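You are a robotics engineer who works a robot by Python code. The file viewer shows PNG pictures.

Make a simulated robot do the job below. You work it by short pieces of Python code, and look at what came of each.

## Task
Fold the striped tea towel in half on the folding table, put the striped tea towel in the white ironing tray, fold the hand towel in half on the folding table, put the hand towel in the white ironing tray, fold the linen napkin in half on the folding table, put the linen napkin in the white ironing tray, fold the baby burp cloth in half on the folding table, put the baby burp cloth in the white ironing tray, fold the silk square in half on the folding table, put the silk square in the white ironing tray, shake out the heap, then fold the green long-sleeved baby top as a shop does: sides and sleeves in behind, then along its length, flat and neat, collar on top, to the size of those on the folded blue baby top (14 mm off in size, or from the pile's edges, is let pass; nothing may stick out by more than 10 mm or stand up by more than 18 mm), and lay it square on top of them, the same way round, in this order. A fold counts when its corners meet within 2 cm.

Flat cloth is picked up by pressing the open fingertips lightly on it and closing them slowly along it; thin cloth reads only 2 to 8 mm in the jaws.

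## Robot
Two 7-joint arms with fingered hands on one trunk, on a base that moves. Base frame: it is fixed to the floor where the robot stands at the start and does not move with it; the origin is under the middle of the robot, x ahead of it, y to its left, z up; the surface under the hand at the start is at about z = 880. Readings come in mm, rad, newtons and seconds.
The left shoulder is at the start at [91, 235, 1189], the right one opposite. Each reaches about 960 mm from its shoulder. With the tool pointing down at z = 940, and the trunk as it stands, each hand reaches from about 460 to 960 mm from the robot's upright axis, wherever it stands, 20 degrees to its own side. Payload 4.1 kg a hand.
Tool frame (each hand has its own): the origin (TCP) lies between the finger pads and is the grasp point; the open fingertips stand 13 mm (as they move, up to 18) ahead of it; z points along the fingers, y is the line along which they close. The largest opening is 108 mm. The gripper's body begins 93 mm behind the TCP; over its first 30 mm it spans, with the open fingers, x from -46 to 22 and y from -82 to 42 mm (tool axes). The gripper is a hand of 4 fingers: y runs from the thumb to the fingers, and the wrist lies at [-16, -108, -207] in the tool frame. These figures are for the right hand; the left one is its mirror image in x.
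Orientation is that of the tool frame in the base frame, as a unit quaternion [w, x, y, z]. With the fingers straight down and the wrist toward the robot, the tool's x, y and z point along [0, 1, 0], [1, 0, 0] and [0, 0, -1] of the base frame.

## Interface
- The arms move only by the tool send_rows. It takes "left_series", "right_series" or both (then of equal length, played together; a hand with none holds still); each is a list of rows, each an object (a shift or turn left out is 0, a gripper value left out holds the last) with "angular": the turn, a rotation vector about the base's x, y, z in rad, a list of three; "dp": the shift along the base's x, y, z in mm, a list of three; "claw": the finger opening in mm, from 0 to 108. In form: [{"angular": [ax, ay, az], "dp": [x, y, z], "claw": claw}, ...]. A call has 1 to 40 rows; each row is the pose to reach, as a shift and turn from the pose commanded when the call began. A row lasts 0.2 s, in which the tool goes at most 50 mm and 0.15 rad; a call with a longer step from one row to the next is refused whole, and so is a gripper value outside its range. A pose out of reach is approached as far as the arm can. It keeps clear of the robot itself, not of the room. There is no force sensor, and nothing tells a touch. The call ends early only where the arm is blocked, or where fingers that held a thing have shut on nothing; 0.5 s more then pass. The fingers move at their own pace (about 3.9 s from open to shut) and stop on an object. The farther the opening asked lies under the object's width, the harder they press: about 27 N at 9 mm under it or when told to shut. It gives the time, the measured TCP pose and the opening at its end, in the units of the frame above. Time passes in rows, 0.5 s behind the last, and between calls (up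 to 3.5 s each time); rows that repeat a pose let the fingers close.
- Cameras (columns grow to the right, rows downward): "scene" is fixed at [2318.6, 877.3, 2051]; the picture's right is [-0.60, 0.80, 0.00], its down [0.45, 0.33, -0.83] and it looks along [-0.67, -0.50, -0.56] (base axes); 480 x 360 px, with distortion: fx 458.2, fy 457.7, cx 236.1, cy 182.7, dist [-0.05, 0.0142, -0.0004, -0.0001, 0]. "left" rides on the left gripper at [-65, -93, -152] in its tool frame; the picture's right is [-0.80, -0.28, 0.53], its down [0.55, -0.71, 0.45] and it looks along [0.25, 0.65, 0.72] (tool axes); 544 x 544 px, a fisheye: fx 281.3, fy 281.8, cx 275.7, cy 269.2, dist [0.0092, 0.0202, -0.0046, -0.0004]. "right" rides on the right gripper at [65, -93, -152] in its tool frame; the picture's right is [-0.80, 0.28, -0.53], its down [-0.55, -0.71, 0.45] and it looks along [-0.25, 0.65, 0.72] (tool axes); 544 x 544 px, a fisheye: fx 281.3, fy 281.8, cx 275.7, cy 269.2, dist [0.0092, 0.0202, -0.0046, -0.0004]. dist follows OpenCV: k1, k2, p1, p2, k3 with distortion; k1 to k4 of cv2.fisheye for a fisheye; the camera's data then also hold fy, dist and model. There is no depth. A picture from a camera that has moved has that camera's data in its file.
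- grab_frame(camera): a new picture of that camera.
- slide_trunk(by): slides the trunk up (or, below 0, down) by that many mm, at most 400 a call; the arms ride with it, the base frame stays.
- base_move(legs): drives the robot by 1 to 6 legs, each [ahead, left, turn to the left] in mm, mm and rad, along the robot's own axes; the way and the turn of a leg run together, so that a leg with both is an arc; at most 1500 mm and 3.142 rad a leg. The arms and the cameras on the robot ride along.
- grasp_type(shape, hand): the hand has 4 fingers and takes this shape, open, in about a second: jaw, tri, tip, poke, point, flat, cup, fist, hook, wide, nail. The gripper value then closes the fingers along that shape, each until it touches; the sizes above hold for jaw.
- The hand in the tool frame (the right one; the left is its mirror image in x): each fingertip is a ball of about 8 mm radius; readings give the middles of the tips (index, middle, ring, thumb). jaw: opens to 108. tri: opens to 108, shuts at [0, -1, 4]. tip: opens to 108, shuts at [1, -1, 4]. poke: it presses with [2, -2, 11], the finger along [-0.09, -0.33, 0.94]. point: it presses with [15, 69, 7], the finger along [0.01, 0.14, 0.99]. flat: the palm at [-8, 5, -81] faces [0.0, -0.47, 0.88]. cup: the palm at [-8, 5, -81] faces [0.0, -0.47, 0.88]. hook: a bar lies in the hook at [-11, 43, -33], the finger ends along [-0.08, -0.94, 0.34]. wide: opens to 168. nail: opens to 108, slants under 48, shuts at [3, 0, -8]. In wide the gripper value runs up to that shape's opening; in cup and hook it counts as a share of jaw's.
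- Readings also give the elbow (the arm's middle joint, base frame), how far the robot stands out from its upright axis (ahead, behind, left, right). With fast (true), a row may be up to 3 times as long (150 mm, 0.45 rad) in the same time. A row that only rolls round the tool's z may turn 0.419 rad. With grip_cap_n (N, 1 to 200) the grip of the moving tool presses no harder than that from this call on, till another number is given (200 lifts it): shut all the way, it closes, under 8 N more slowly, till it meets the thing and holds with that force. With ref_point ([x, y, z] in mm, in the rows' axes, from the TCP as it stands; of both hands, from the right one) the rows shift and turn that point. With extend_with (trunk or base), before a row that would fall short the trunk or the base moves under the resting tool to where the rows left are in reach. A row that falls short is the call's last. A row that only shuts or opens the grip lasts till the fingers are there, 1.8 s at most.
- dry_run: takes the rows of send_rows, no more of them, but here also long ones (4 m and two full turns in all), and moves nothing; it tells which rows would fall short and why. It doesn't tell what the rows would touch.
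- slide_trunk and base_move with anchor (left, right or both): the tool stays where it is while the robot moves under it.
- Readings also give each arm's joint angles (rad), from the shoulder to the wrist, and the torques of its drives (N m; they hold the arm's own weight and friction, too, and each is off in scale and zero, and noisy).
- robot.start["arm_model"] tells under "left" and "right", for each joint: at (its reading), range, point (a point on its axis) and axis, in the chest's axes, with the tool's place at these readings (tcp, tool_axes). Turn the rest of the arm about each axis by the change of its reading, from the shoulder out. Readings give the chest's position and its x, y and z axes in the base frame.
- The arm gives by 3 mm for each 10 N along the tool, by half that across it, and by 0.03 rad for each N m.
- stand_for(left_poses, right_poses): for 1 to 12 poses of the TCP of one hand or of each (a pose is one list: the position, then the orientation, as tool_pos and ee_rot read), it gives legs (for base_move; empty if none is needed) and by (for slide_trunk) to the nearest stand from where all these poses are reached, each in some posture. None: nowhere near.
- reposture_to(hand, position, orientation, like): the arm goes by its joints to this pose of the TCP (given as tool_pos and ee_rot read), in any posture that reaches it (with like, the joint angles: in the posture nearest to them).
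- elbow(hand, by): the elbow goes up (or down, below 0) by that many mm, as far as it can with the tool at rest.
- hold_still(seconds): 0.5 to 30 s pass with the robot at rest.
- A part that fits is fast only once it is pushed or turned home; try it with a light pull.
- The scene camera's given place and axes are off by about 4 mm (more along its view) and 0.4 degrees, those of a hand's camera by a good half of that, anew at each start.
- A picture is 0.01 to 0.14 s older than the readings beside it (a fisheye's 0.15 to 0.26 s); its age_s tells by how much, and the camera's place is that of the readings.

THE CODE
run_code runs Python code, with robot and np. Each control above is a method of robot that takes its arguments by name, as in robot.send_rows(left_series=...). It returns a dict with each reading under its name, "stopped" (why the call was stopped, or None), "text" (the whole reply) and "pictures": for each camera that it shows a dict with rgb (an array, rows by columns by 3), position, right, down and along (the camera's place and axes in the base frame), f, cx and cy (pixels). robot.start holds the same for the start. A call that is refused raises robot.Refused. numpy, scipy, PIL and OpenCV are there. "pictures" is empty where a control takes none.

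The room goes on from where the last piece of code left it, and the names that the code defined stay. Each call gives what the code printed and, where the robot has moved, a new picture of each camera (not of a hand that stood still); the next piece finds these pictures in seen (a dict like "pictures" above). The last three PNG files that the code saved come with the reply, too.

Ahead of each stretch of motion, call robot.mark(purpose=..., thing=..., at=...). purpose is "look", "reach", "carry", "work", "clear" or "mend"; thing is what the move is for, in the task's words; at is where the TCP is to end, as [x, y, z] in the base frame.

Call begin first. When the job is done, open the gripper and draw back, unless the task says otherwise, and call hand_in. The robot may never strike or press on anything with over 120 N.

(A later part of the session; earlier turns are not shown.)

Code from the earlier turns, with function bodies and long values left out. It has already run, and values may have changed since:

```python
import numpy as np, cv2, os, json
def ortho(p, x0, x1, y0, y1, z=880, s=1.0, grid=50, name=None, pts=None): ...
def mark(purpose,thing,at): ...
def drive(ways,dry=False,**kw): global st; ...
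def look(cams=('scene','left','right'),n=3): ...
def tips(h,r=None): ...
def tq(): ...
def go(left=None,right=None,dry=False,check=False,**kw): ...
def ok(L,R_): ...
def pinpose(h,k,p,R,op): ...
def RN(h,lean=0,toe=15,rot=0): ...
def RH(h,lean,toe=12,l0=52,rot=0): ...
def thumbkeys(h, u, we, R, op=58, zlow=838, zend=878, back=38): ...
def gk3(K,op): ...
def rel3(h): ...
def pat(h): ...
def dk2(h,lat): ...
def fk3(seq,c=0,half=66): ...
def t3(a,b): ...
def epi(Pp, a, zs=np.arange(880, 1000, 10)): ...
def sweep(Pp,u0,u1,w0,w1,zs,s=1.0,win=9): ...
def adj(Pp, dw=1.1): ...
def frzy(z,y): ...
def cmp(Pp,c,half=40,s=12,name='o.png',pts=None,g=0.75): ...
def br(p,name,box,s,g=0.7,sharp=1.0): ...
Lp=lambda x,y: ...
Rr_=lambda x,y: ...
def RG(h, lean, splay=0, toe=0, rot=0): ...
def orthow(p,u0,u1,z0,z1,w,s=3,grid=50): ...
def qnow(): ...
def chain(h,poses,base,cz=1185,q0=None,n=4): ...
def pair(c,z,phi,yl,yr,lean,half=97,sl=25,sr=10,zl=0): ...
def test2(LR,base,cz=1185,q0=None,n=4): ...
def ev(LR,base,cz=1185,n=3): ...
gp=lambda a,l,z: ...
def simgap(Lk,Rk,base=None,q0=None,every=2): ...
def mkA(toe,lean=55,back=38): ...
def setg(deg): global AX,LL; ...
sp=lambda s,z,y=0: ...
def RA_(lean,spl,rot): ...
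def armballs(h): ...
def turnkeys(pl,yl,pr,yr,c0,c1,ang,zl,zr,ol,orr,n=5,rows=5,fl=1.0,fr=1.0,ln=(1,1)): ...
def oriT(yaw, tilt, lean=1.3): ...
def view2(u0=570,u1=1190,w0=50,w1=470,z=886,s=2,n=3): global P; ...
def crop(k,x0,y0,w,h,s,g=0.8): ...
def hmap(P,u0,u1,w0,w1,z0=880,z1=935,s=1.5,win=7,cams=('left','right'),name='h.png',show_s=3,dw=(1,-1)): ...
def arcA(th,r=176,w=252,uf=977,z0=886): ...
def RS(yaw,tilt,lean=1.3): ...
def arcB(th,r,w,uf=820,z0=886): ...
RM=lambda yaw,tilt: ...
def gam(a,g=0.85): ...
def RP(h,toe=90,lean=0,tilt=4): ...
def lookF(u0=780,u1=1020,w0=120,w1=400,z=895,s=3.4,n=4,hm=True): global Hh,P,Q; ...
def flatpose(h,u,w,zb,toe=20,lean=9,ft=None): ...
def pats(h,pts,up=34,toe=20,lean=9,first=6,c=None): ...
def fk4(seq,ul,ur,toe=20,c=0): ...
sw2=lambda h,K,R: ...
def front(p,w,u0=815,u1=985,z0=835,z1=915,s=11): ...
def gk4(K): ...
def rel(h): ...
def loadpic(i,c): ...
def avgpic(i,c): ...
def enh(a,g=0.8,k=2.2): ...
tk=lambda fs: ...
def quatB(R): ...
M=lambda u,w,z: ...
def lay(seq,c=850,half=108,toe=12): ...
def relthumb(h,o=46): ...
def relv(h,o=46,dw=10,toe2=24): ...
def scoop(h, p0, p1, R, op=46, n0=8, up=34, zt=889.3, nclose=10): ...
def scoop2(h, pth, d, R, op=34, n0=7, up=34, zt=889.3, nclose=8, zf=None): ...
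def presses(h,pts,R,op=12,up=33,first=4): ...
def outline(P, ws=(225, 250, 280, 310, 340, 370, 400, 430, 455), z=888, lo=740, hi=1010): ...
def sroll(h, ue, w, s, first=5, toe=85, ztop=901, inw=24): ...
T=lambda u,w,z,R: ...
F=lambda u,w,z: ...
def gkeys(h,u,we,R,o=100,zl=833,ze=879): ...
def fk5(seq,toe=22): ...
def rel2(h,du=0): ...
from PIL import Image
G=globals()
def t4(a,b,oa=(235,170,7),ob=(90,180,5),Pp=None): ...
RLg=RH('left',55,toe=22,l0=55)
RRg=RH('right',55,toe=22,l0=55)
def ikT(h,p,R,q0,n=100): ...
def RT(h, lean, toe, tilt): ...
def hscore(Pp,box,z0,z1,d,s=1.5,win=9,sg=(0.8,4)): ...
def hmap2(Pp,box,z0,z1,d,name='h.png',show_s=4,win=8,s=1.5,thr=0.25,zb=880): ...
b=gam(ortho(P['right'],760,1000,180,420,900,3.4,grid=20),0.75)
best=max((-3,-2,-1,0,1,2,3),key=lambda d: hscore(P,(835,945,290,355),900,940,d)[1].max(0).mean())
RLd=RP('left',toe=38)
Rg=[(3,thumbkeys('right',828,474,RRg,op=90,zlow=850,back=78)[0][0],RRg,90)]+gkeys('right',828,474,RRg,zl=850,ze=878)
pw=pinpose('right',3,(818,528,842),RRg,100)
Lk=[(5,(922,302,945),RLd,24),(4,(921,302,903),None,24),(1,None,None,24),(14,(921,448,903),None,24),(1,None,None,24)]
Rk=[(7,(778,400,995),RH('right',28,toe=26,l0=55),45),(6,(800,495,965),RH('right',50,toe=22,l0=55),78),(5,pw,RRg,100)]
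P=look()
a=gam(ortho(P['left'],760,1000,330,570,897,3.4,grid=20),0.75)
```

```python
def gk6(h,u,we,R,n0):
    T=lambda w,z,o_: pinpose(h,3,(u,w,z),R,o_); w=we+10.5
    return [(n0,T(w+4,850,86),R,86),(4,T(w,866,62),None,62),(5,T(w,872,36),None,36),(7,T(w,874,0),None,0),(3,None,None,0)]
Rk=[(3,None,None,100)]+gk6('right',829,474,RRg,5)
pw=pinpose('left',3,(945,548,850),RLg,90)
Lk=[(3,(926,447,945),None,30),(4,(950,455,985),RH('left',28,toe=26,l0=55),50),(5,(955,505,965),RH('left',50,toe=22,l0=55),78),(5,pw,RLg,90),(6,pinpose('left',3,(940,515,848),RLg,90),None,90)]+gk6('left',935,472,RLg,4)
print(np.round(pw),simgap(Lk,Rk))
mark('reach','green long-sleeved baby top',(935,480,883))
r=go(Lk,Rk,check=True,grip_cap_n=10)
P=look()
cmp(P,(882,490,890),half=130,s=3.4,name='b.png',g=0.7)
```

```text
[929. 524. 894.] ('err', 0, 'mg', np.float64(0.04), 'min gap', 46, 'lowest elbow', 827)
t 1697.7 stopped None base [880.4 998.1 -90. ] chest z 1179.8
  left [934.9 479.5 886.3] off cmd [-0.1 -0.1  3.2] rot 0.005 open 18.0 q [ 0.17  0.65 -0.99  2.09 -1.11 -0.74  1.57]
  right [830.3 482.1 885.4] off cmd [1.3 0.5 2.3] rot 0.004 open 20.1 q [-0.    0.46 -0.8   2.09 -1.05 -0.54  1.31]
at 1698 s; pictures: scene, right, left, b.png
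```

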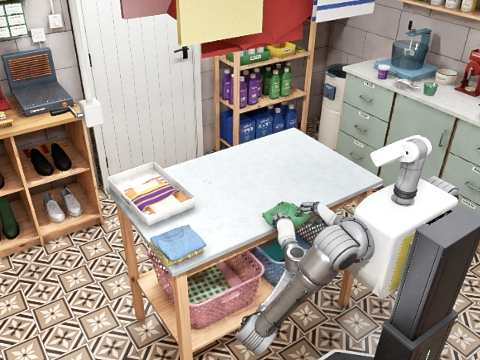

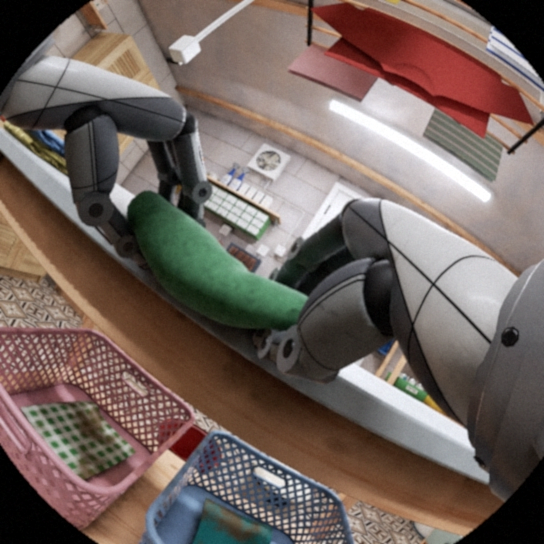

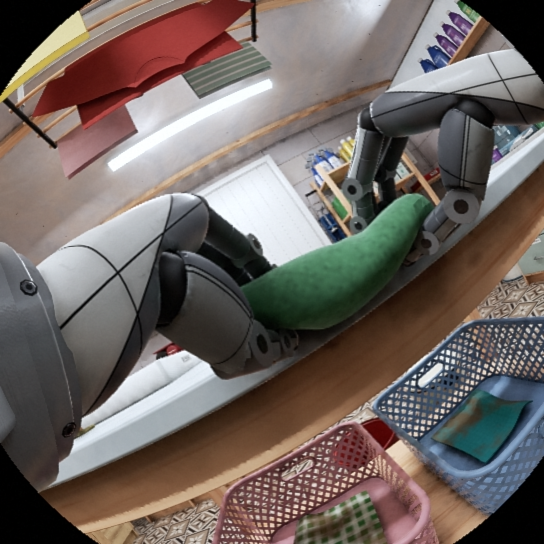

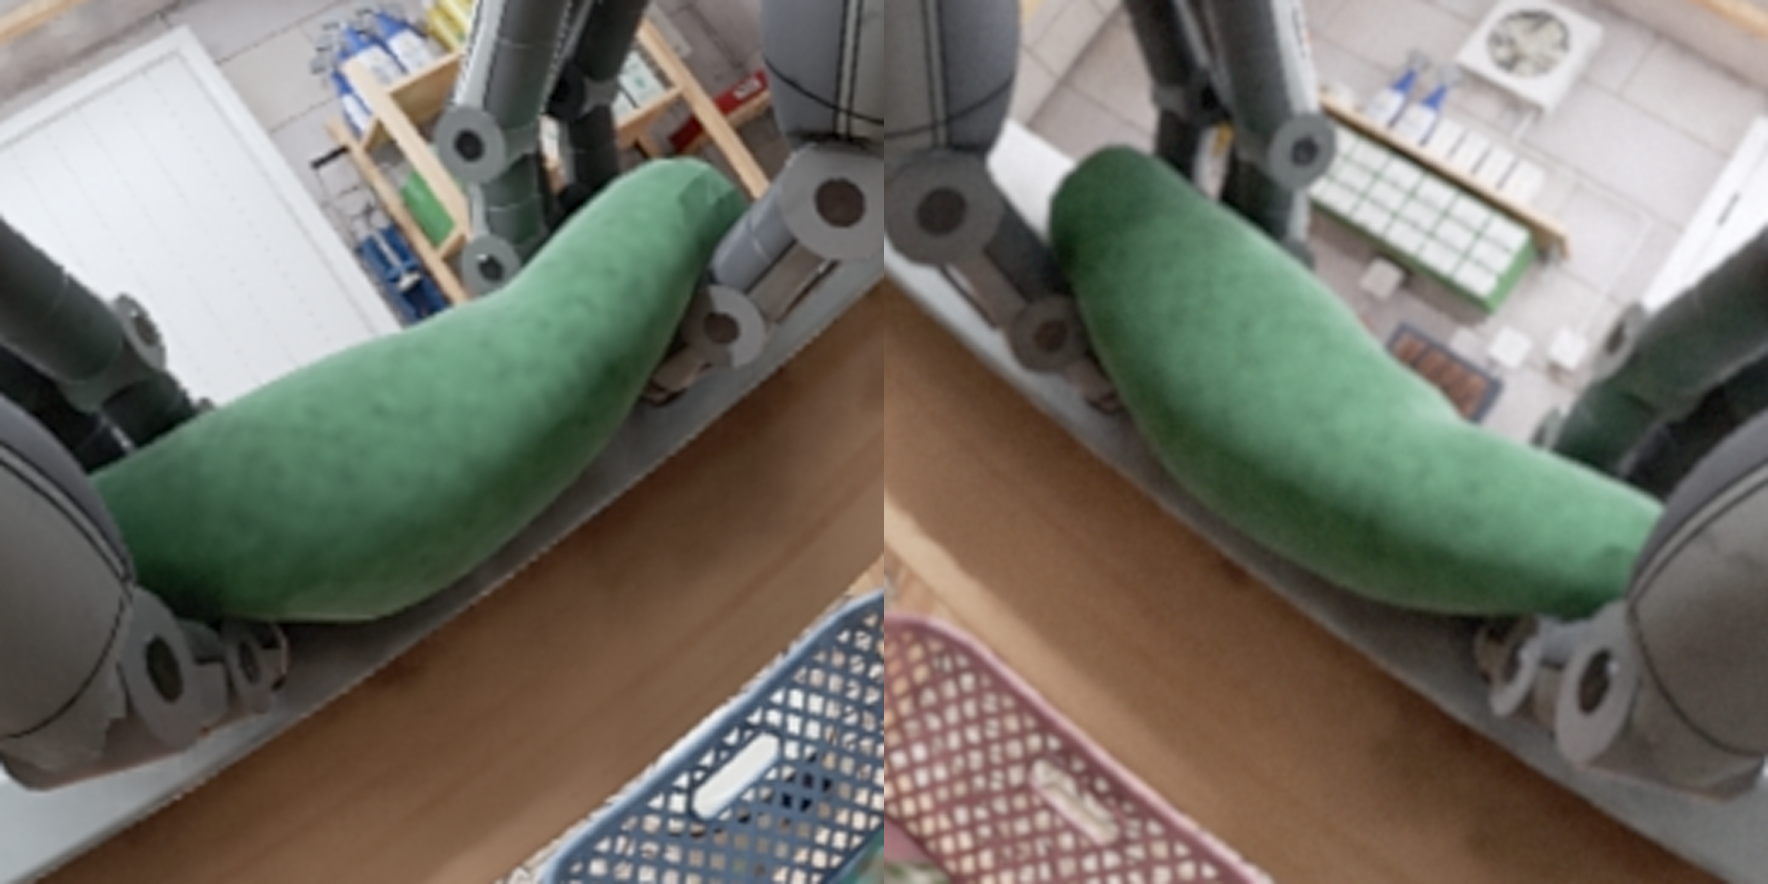

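```python
def two(seq,toe=22):
    return [(n,(ul,wl,z),RH('left',l,toe=toe,l0=55),0) for n,ul,wl,ur,wr,z,l in seq],[(n,(ur,wr,z),RH('right',l,toe=toe,l0=55),0) for n,ul,wl,ur,wr,z,l in seq]
Lk,Rk=two([(4,935,480,829,482,897,55),(3,935,480,829,482,899,55),(5,936,476,828,480,945,60),(5,936,458,828,463,1005,66),(4,936,435,828,441,1050,70)])
print(simgap(Lk,Rk),ok(Lk,Rk))
```

```text
('err', 0, 'mg', np.float64(0.26), 'min gap', 59, 'lowest elbow', 829) OK
at 1698 s; pictures: scene
```

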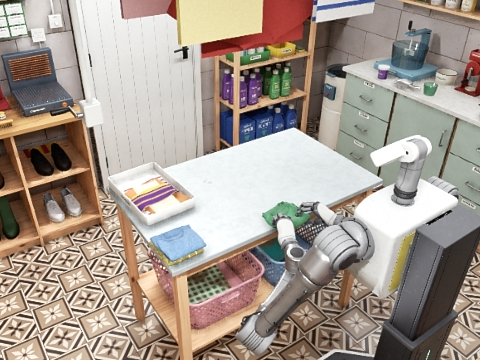

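```python
Lk,Rk=two([(4,935,480,829,482,897,55),(3,935,480,829,482,899,55),(5,936,475,828,481,945,60),(5,936,457,828,464,1005,66),(4,936,434,828,442,1050,70)])
mark('carry','green long-sleeved baby top',(1390,405,945))
r=go(Lk,Rk,check=True)
P=look()
cmp(P,(882,420,1010),half=150,s=2.95,name='b.png',g=0.7)
```

```text
t 1702.4 stopped None base [880.4 998.1 -90. ] chest z 1179.3
  left [ 936.7  434.6 1050.3] off cmd [0.7 0.6 0.3] rot 0.006 open 14.3 q [ 0.41  0.68 -0.91  2.24 -0.95 -0.82  1.37]
  right [ 828.8  442.  1049.6] off cmd [ 0.8  0.  -0.4] rot 0.006 open 18.2 q [ 0.27  0.5  -0.78  2.26 -0.88 -0.69  1.12]
at 1703 s; pictures: scene, right, left, b.png
```

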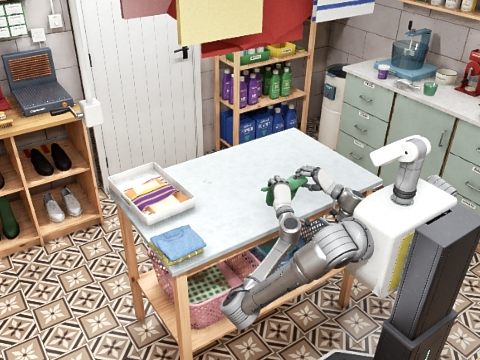

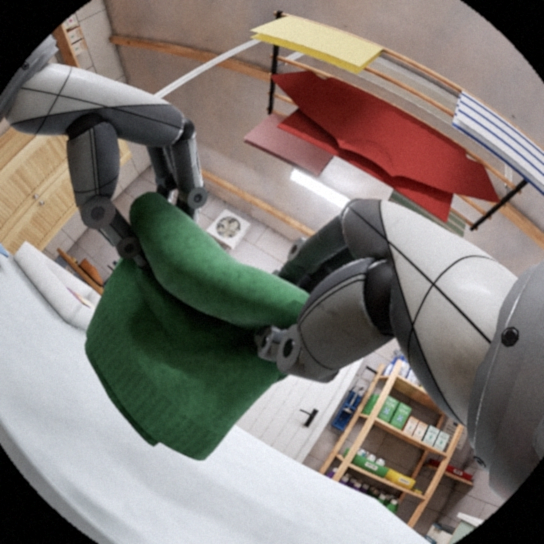

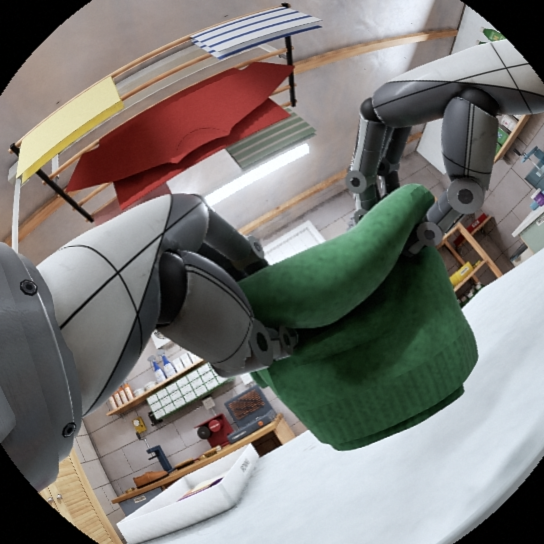

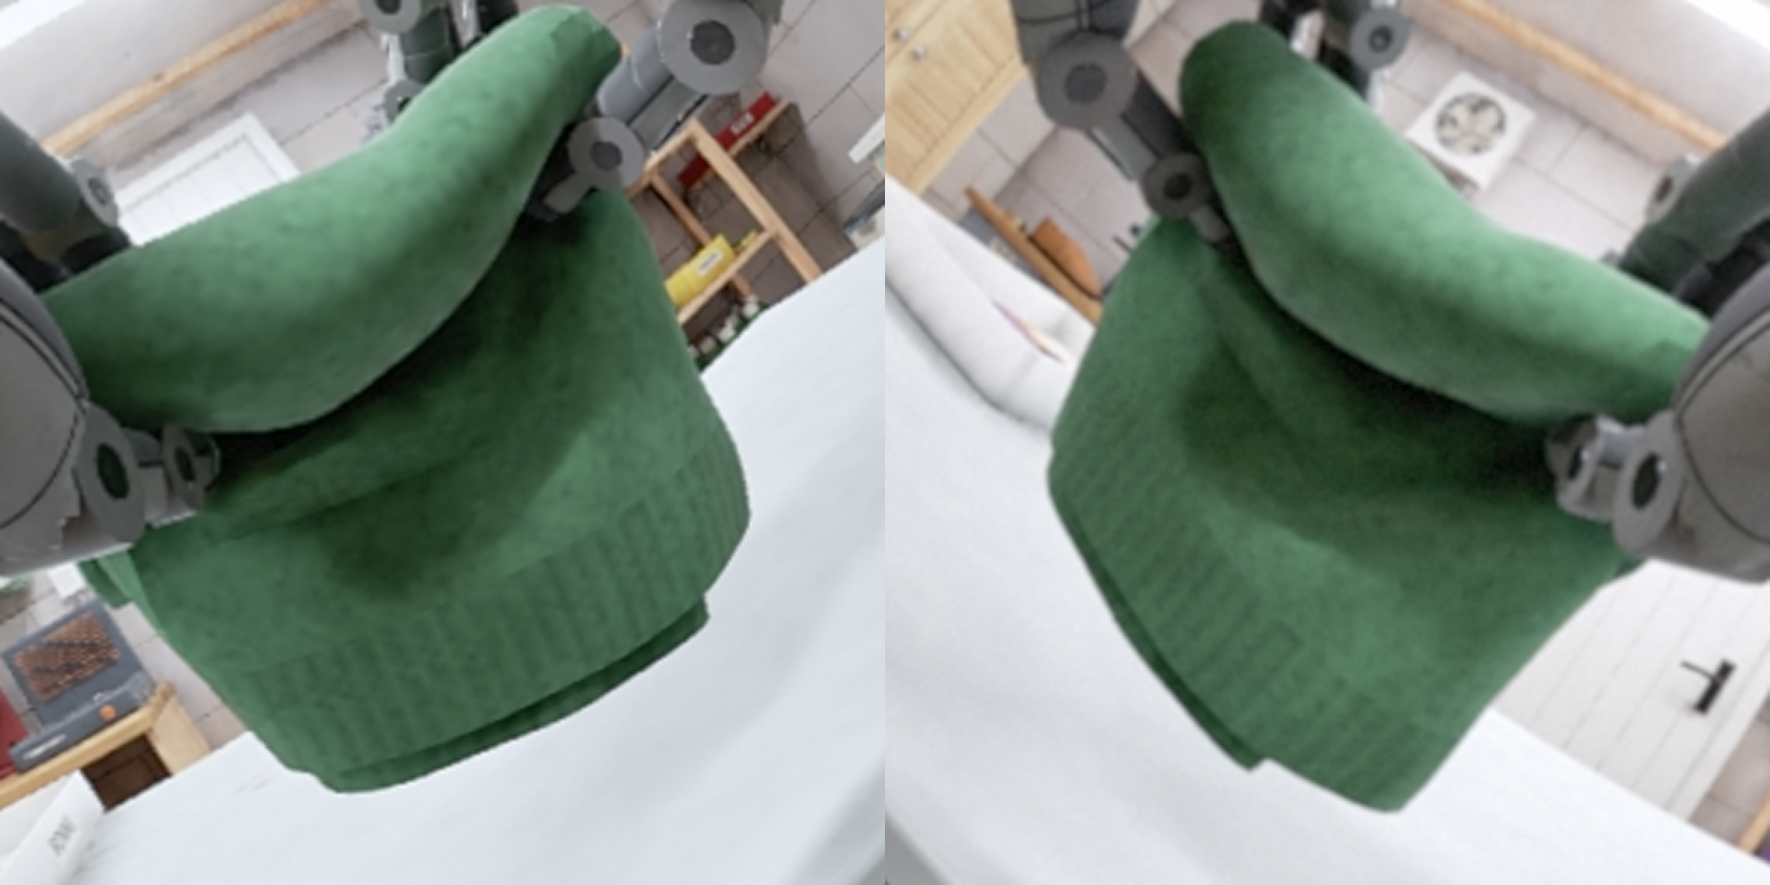

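```python
for n,a,b in (('A hem corner',(750,515),(1402,808)),('step',(706,617),(1254,768)),('step2',(703,595),(1268,760)),('B hem corner',(288,768),(1054,440)),('B flap corner',(340,790),(1050,485)),('A crease end',(618,45),(1700,335)),('joint R2',(713,45),(1645,487)),('joint L2',(113,465),(1085,83))): print(n,t3(a,b))
print(np.round(tips('left'),1).tolist(),np.round(tips('right'),1).tolist())
Image.fromarray(crop('scene',230,140,130,110,8)).save('a.png')
```

```text
A hem corner (array([815.6, 404.6, 938.6]), 1.6)
step (array([851. , 418.3, 930.1]), 0.1)
step2 (array([849. , 420.1, 935.5]), 0.5)
B hem corner (array([957.7, 401.9, 960.4]), 3.0)
B flap corner (array([950.2, 401.3, 948.5]), 2.2)
A crease end (array([ 820.9,  493. , 1054.9]), 6.1)
joint R2 (array([ 815.4,  504.4, 1033.5]), 1.1)
joint L2 (array([ 948. ,  498.3, 1035. ]), 1.1)
[[923.5, 430.3, 1062.0], [941.1, 424.1, 1061.8], [960.3, 421.5, 1061.1], [937.4, 436.4, 1038.7]] [[840.1, 436.8, 1060.9], [825.0, 430.6, 1064.1], [807.1, 427.2, 1062.7], [827.8, 444.5, 1040.7]]
at 1703 s; pictures: a.png
```

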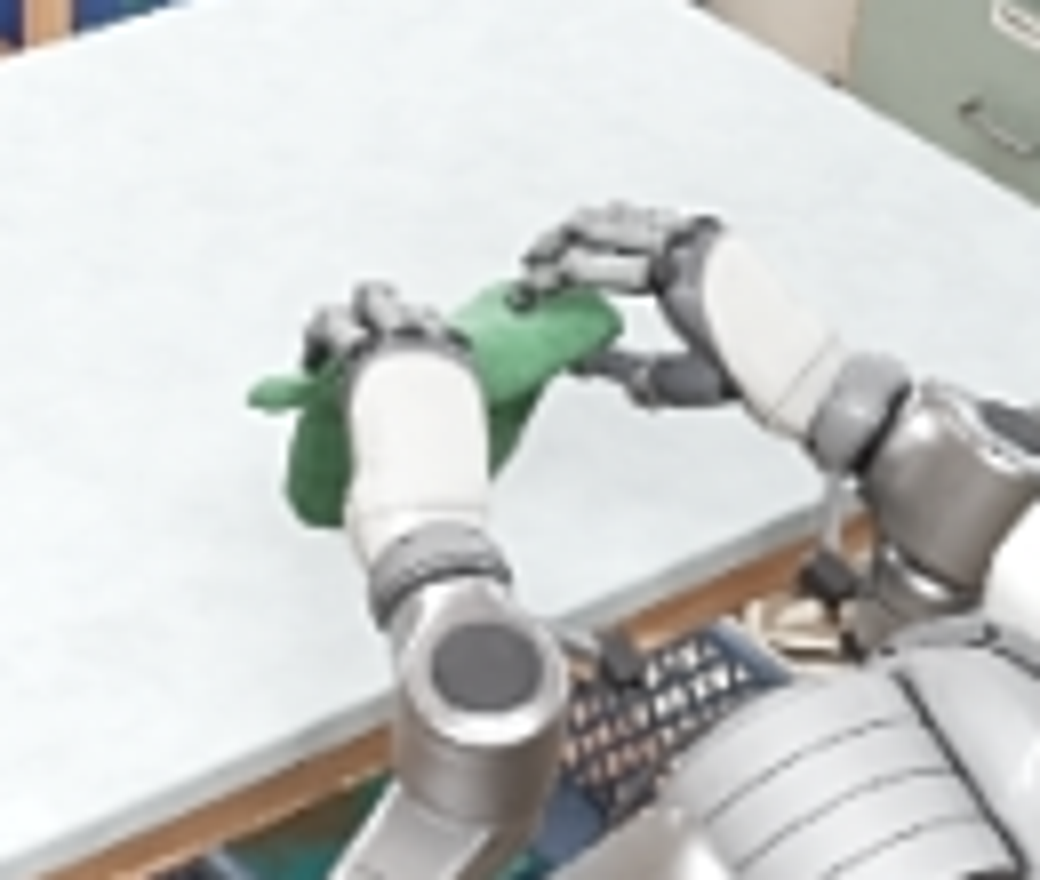

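```python
Lk,Rk=two([(3,936,432,828,440,1080,72)])
r=go(Lk,Rk,check=True)
drive([(1332,997,-90)],dry=True)
```

```text
t 1704.4 stopped None base [880.4 998.1 -90. ] chest z 1179.6
  left [ 936.5  432.1 1080. ] off cmd [0.5 0.1 0. ] rot 0.004 open 14.0 q [ 0.46  0.69 -0.9   2.27 -0.91 -0.85  1.34]
  right [ 829.4  440.3 1080.1] off cmd [1.4 0.3 0.1] rot 0.004 open 18.2 q [ 0.33  0.51 -0.78  2.29 -0.83 -0.73  1.08]
leg [  1.28 451.62  -0.  ] least distance to the table 521.0
at 1705 s; pictures: scene, right, left
```

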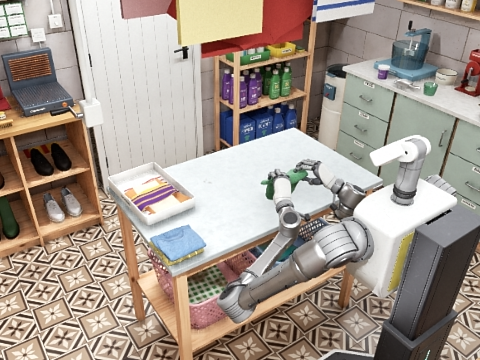

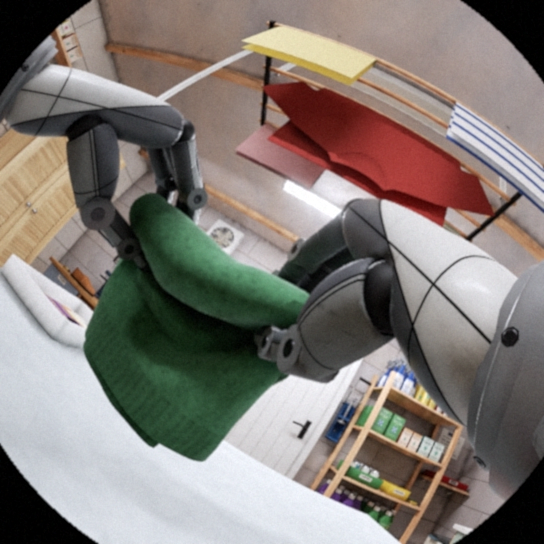

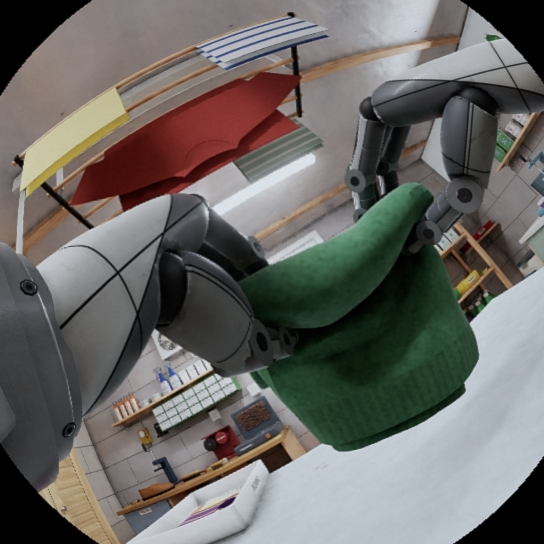

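```python
drive([(1332,997,-90)])
P=look(); PC1=P
cmp(P,(1336,380,950),half=150,s=2.95,name='b.png',g=0.7)
a=gam(ortho(P['left'],1220,1460,250,490,915,3.4,grid=20),0.75); b=gam(ortho(P['right'],1220,1460,250,490,915,3.4,grid=20),0.75)
Image.fromarray(np.hstack([a,b])).save('a.png')
```

```text
leg [  1.28 451.62  -0.  ] least distance to the table 521.0
t 1708.7 stopped None base [1334.2  992.9  -89.6] chest z 1179.6
  left [1395.3  431.7 1079.8] off cmd [0. 0. 0.] rot 0.000 open 13.7 q [ 0.46  0.69 -0.9   2.27 -0.91 -0.85  1.34]
  right [1288.1  439.2 1080.1] off cmd [0. 0. 0.] rot 0.000 open 18.2 q [ 0.33  0.51 -0.78  2.29 -0.83 -0.73  1.08]
at 1709 s; pictures: scene, right, left, b.png, a.png
```

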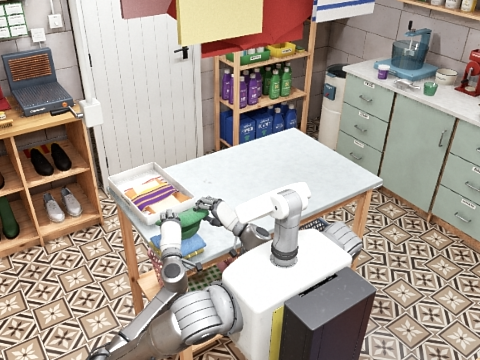

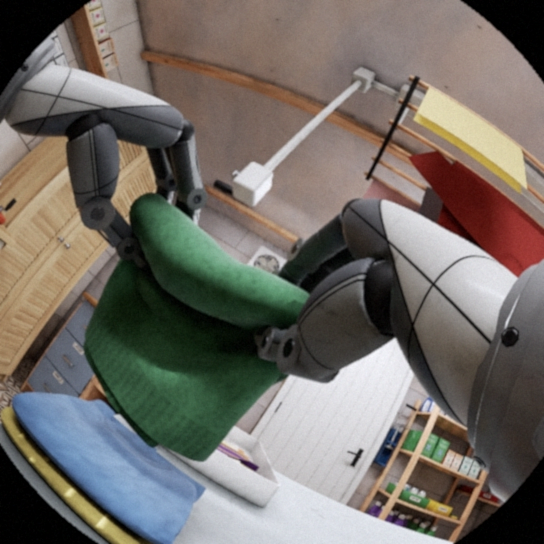

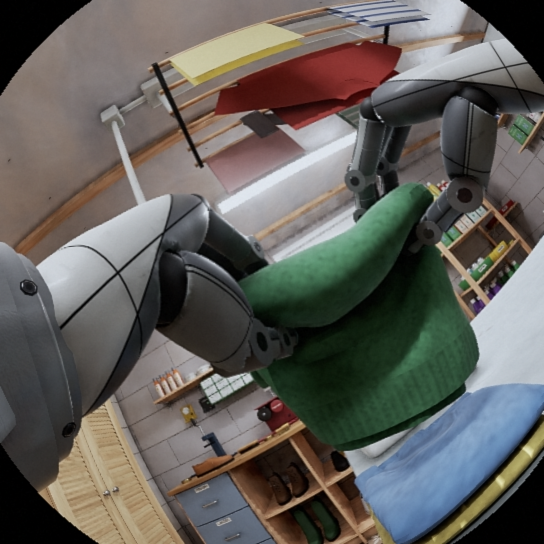

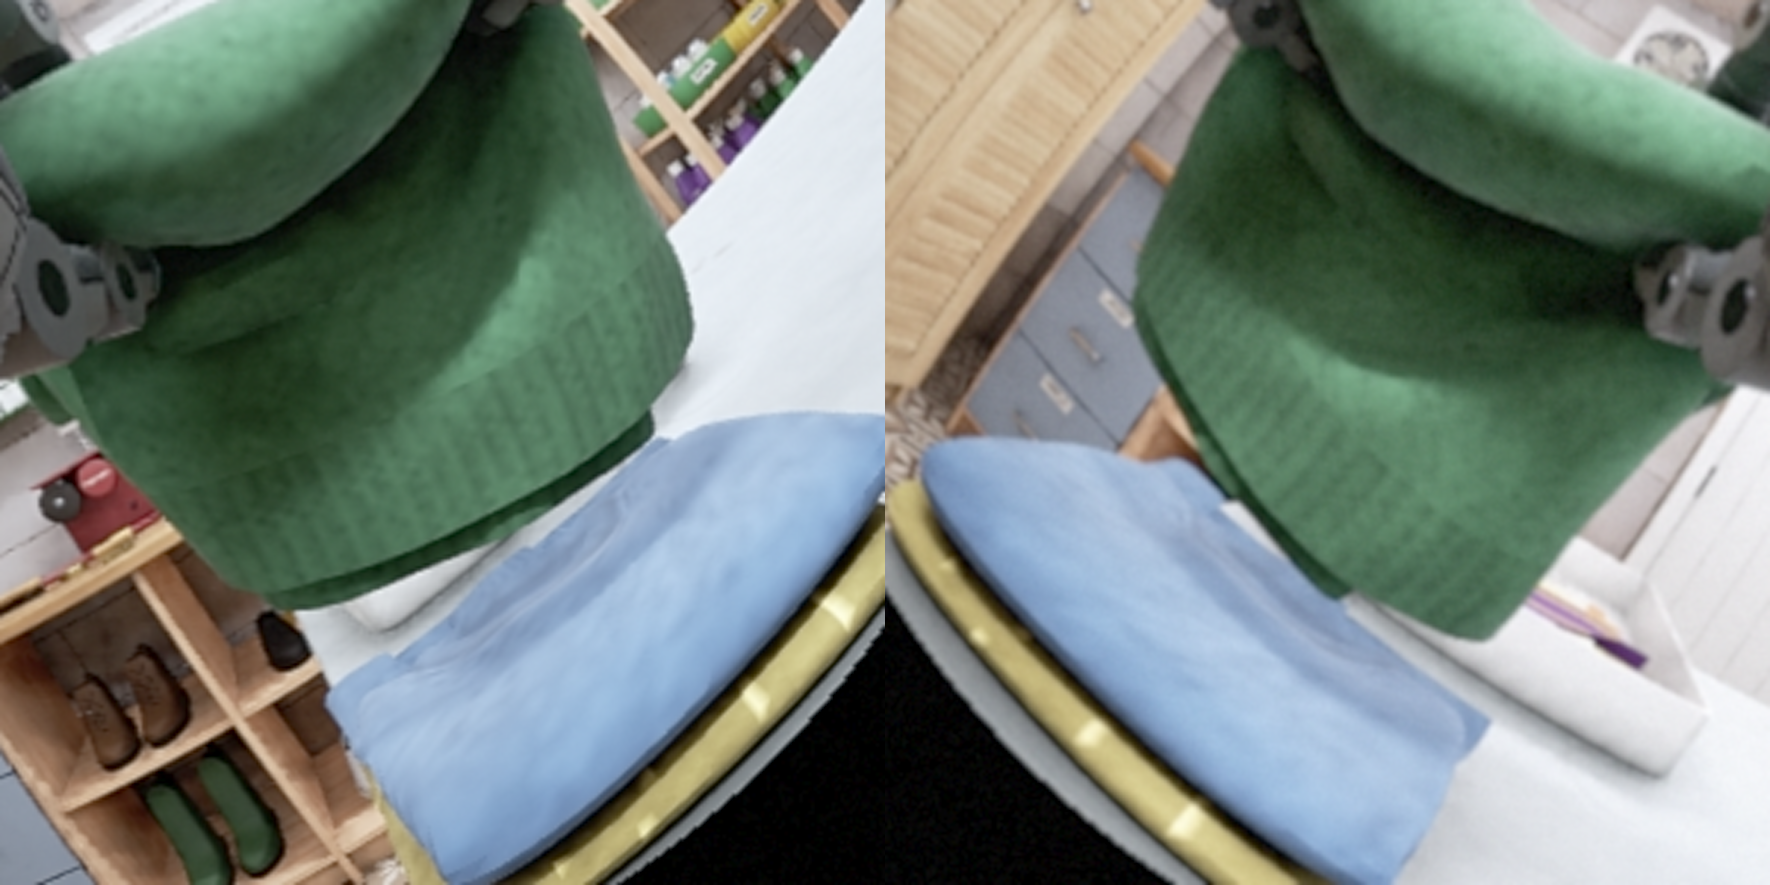

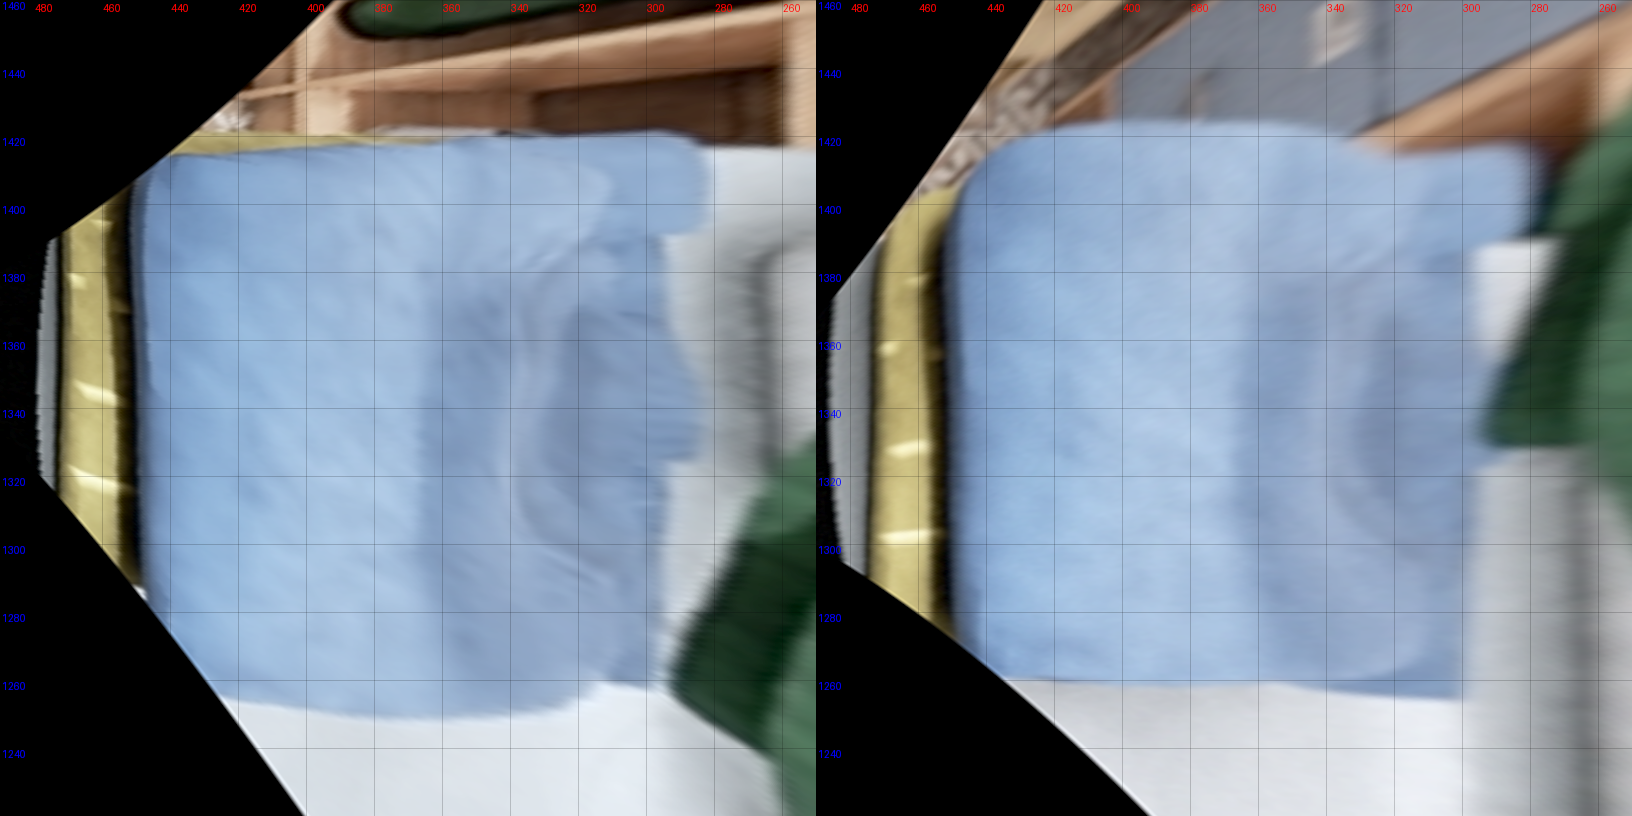

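```python
for n,a,b in (('blue hem A',(662,440),(1490,720)),('blue step',(390,658),(1222,503)),('blue hem B',(330,695),(1180,460)),('green step',(654,432),(1345,600)),('green A hem',(692,335),(1490,638)),('green B flap',(290,608),(1140,335))): print(n,t3(a,b))
cmp(P,(1336,440,915),half=130,s=3.4,name='b.png',g=0.7,pts=[(u,443,z) for u in(1260,1300,1340,1380,1412) for z in (912,)])
for nm in ('PP1','PP2','PB'):
    for k in G[nm]:
        if k!='scene': print(nm,k,np.round(G[nm][k]['position']))
print(np.round(P['left']['position']),np.round(P['right']['position']))
```

```text
blue hem A (array([1254. ,  292.1,  911. ]), 0.6)
blue step (array([1391.7,  281.6,  911.5]), 0.7)
blue hem B (array([1418.8,  279.3,  912. ]), 0.6)
green step (array([1309. ,  412. ,  960.5]), 0.4)
green A hem (array([1274.7,  396.2,  968.7]), 2.0)
green B flap (array([1408.1,  389.1,  975.4]), 3.6)
PP1 left [1435.  526. 1152.]
PP1 right [1265.  286. 1086.]
PP2 left [1260.  560. 1133.]
PP2 right [ 974.  343. 1226.]
PB left [1303.  333. 1173.]
PB right [1189.  431.  937.]
[1401.  616. 1036.] [1280.  622. 1036.]
at 1709 s; pictures: b.png
```

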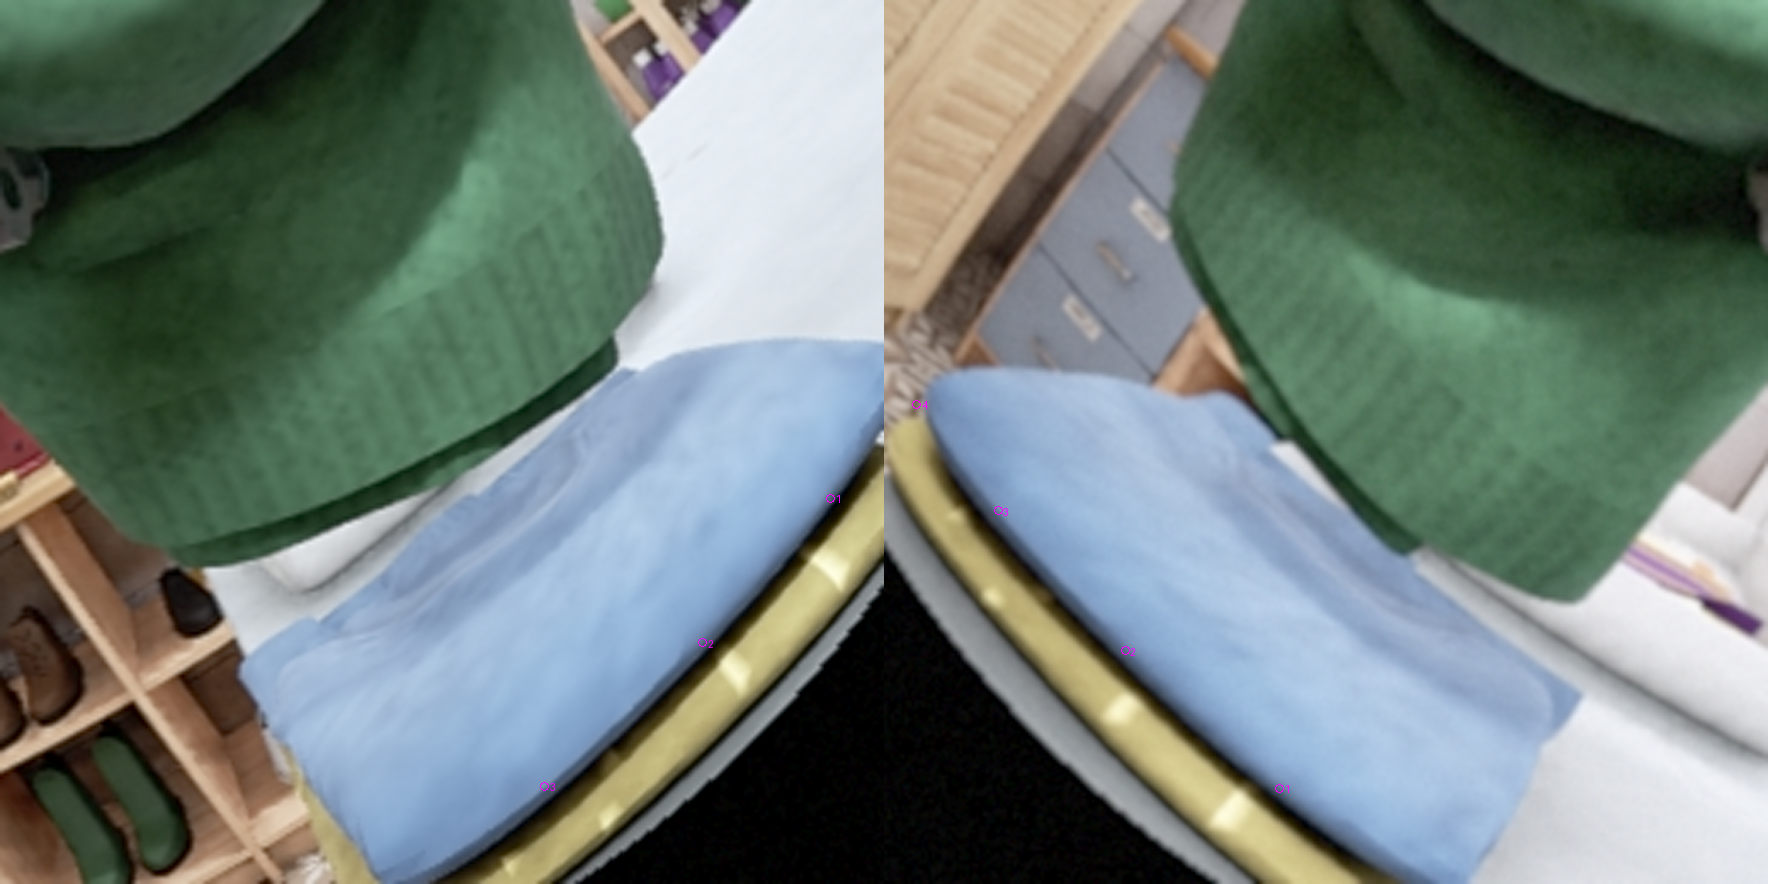

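```python
def two2(seq,ul=1389.5,ur=1282,dw=4.5,toe=22):
    return two([(n,ul,w-dw,ur,w+dw,z,l) for n,w,z,l in seq],toe)
S1=[(6,330,1072,73),(4,296,1046,74),(4,309,1021,74),(4,334,1003,73)]
S2=[(4,361,981,71),(4,385,959,68),(4,404,942,66)]
Lk,Rk=two2(S1+S2); print(simgap(Lk,Rk),ok(Lk,Rk))
Lk,Rk=two2(S1)
mark('carry','green long-sleeved baby top',(1389.5,400,942))
r=go(Lk,Rk,check=True)
P=look(); 
cmp(P,(1336,310,950),half=150,s=2.95,name='b.png',g=0.6)
Image.fromarray(crop('scene',125,180,120,100,8)).save('a.png')
```

```text
('err', 0, 'mg', np.float64(0.25), 'min gap', 61, 'lowest elbow', 812) OK
t 1712.9 stopped None base [1334.2  992.9  -89.6] chest z 1179.7
  left [1389.2  329.6 1003.1] off cmd [-0.3  0.1  0.1] rot 0.004 open 13.4 q [ 0.43  0.55 -0.73  1.81 -1.31 -0.49  1.77]
  right [1282.   338.5 1003.2] off cmd [ 0.  -0.   0.2] rot 0.001 open 18.2 q [ 0.24  0.24 -0.46  1.84 -1.14 -0.19  1.3 ]
at 1713 s; pictures: scene, right, left, b.png, a.png
```

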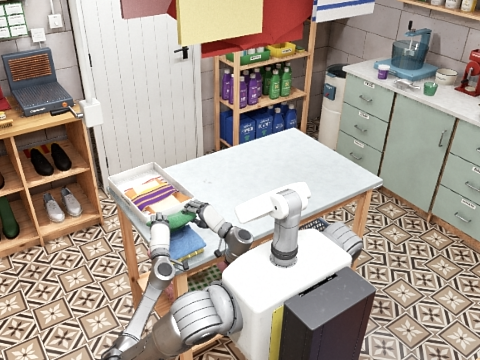

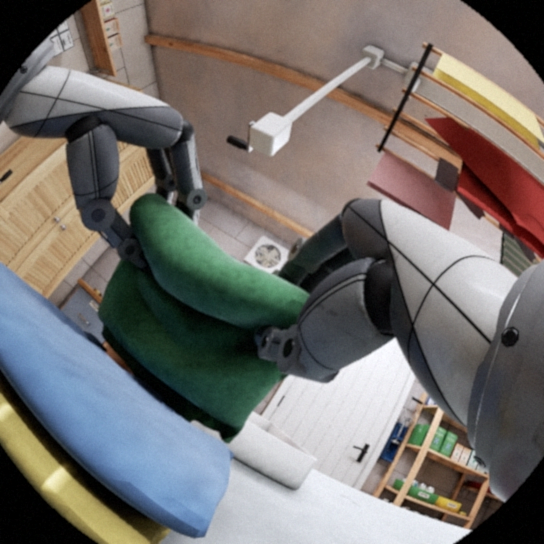

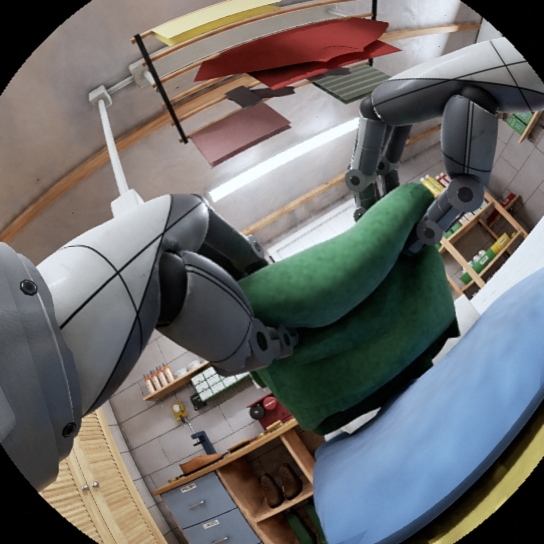

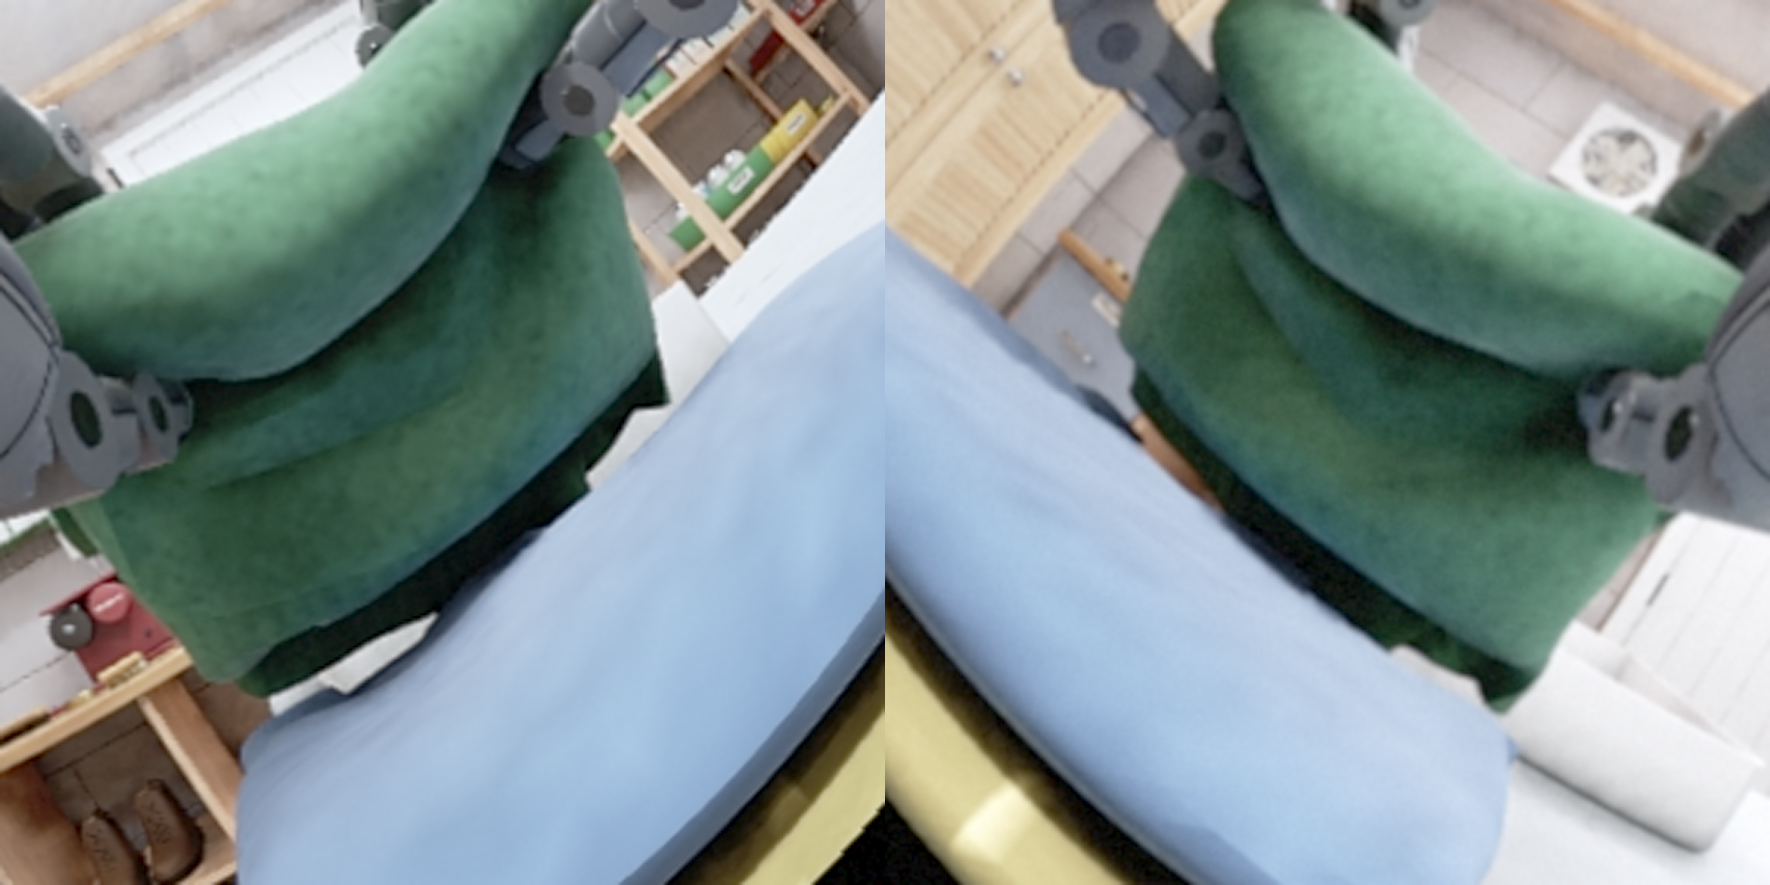

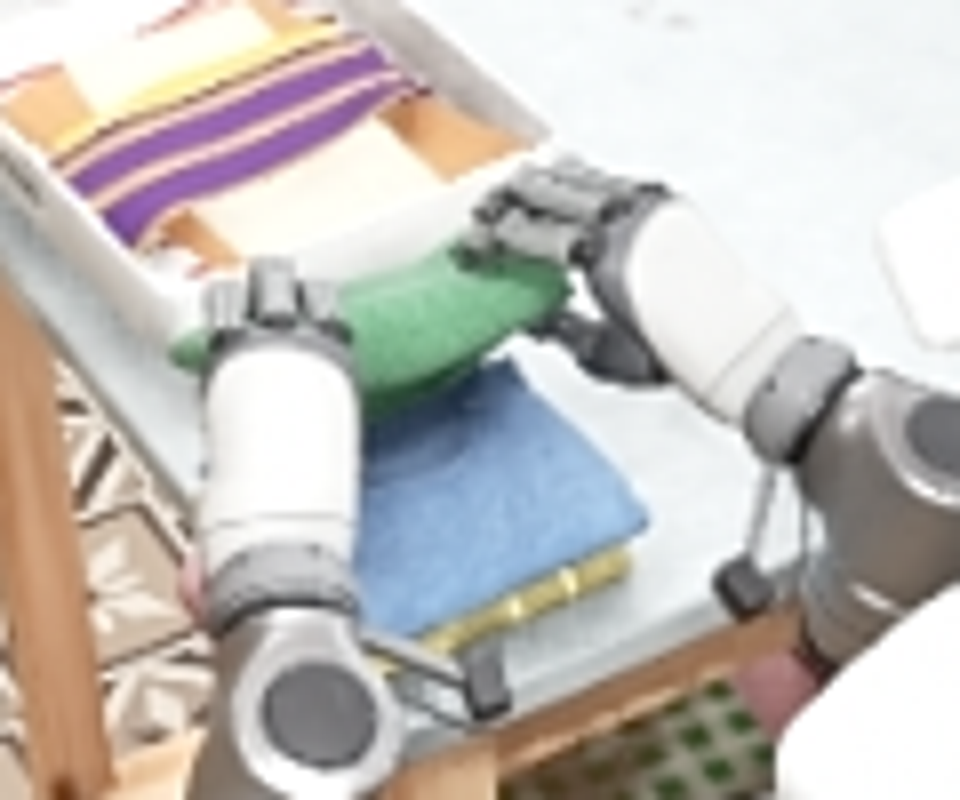

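```python
for n,a,b in (('A hem',(668,400),(1503,712)),('B flap',(265,697),(1132,392)),('step',(588,487),(1392,650))): print(n,t3(a,b))
Lk,Rk=two2(S2)
r=go(Lk,Rk,check=True)
P=look(); 
cmp(P,(1336,420,925),half=150,s=2.95,name='b.png',g=0.6,pts=[(1337,443,912),(1337,443,940)])
Image.fromarray(crop('scene',125,190,120,100,8)).save('a.png')
```

```text
A hem (array([1261. ,  277.3,  914.8]), 0.6)
B flap (array([1407.5,  278.2,  921.3]), 0.1)
step (array([1296.8,  270.8,  910.8]), 0.9)
t 1716.1 stopped None base [1334.1  992.8  -89.6] chest z 1179.8
  left [1389.5  399.9  943.2] off cmd [0.  0.4 1.2] rot 0.004 open 9.1 q [ 0.27  0.57 -0.81  1.94 -1.24 -0.56  1.66]
  right [1281.9  408.6  942.4] off cmd [-0.1  0.1  0.4] rot 0.002 open 17.6 q [ 0.07  0.31 -0.58  1.97 -1.12 -0.3   1.28]
at 1716 s; pictures: scene, right, left, b.png, a.png
```

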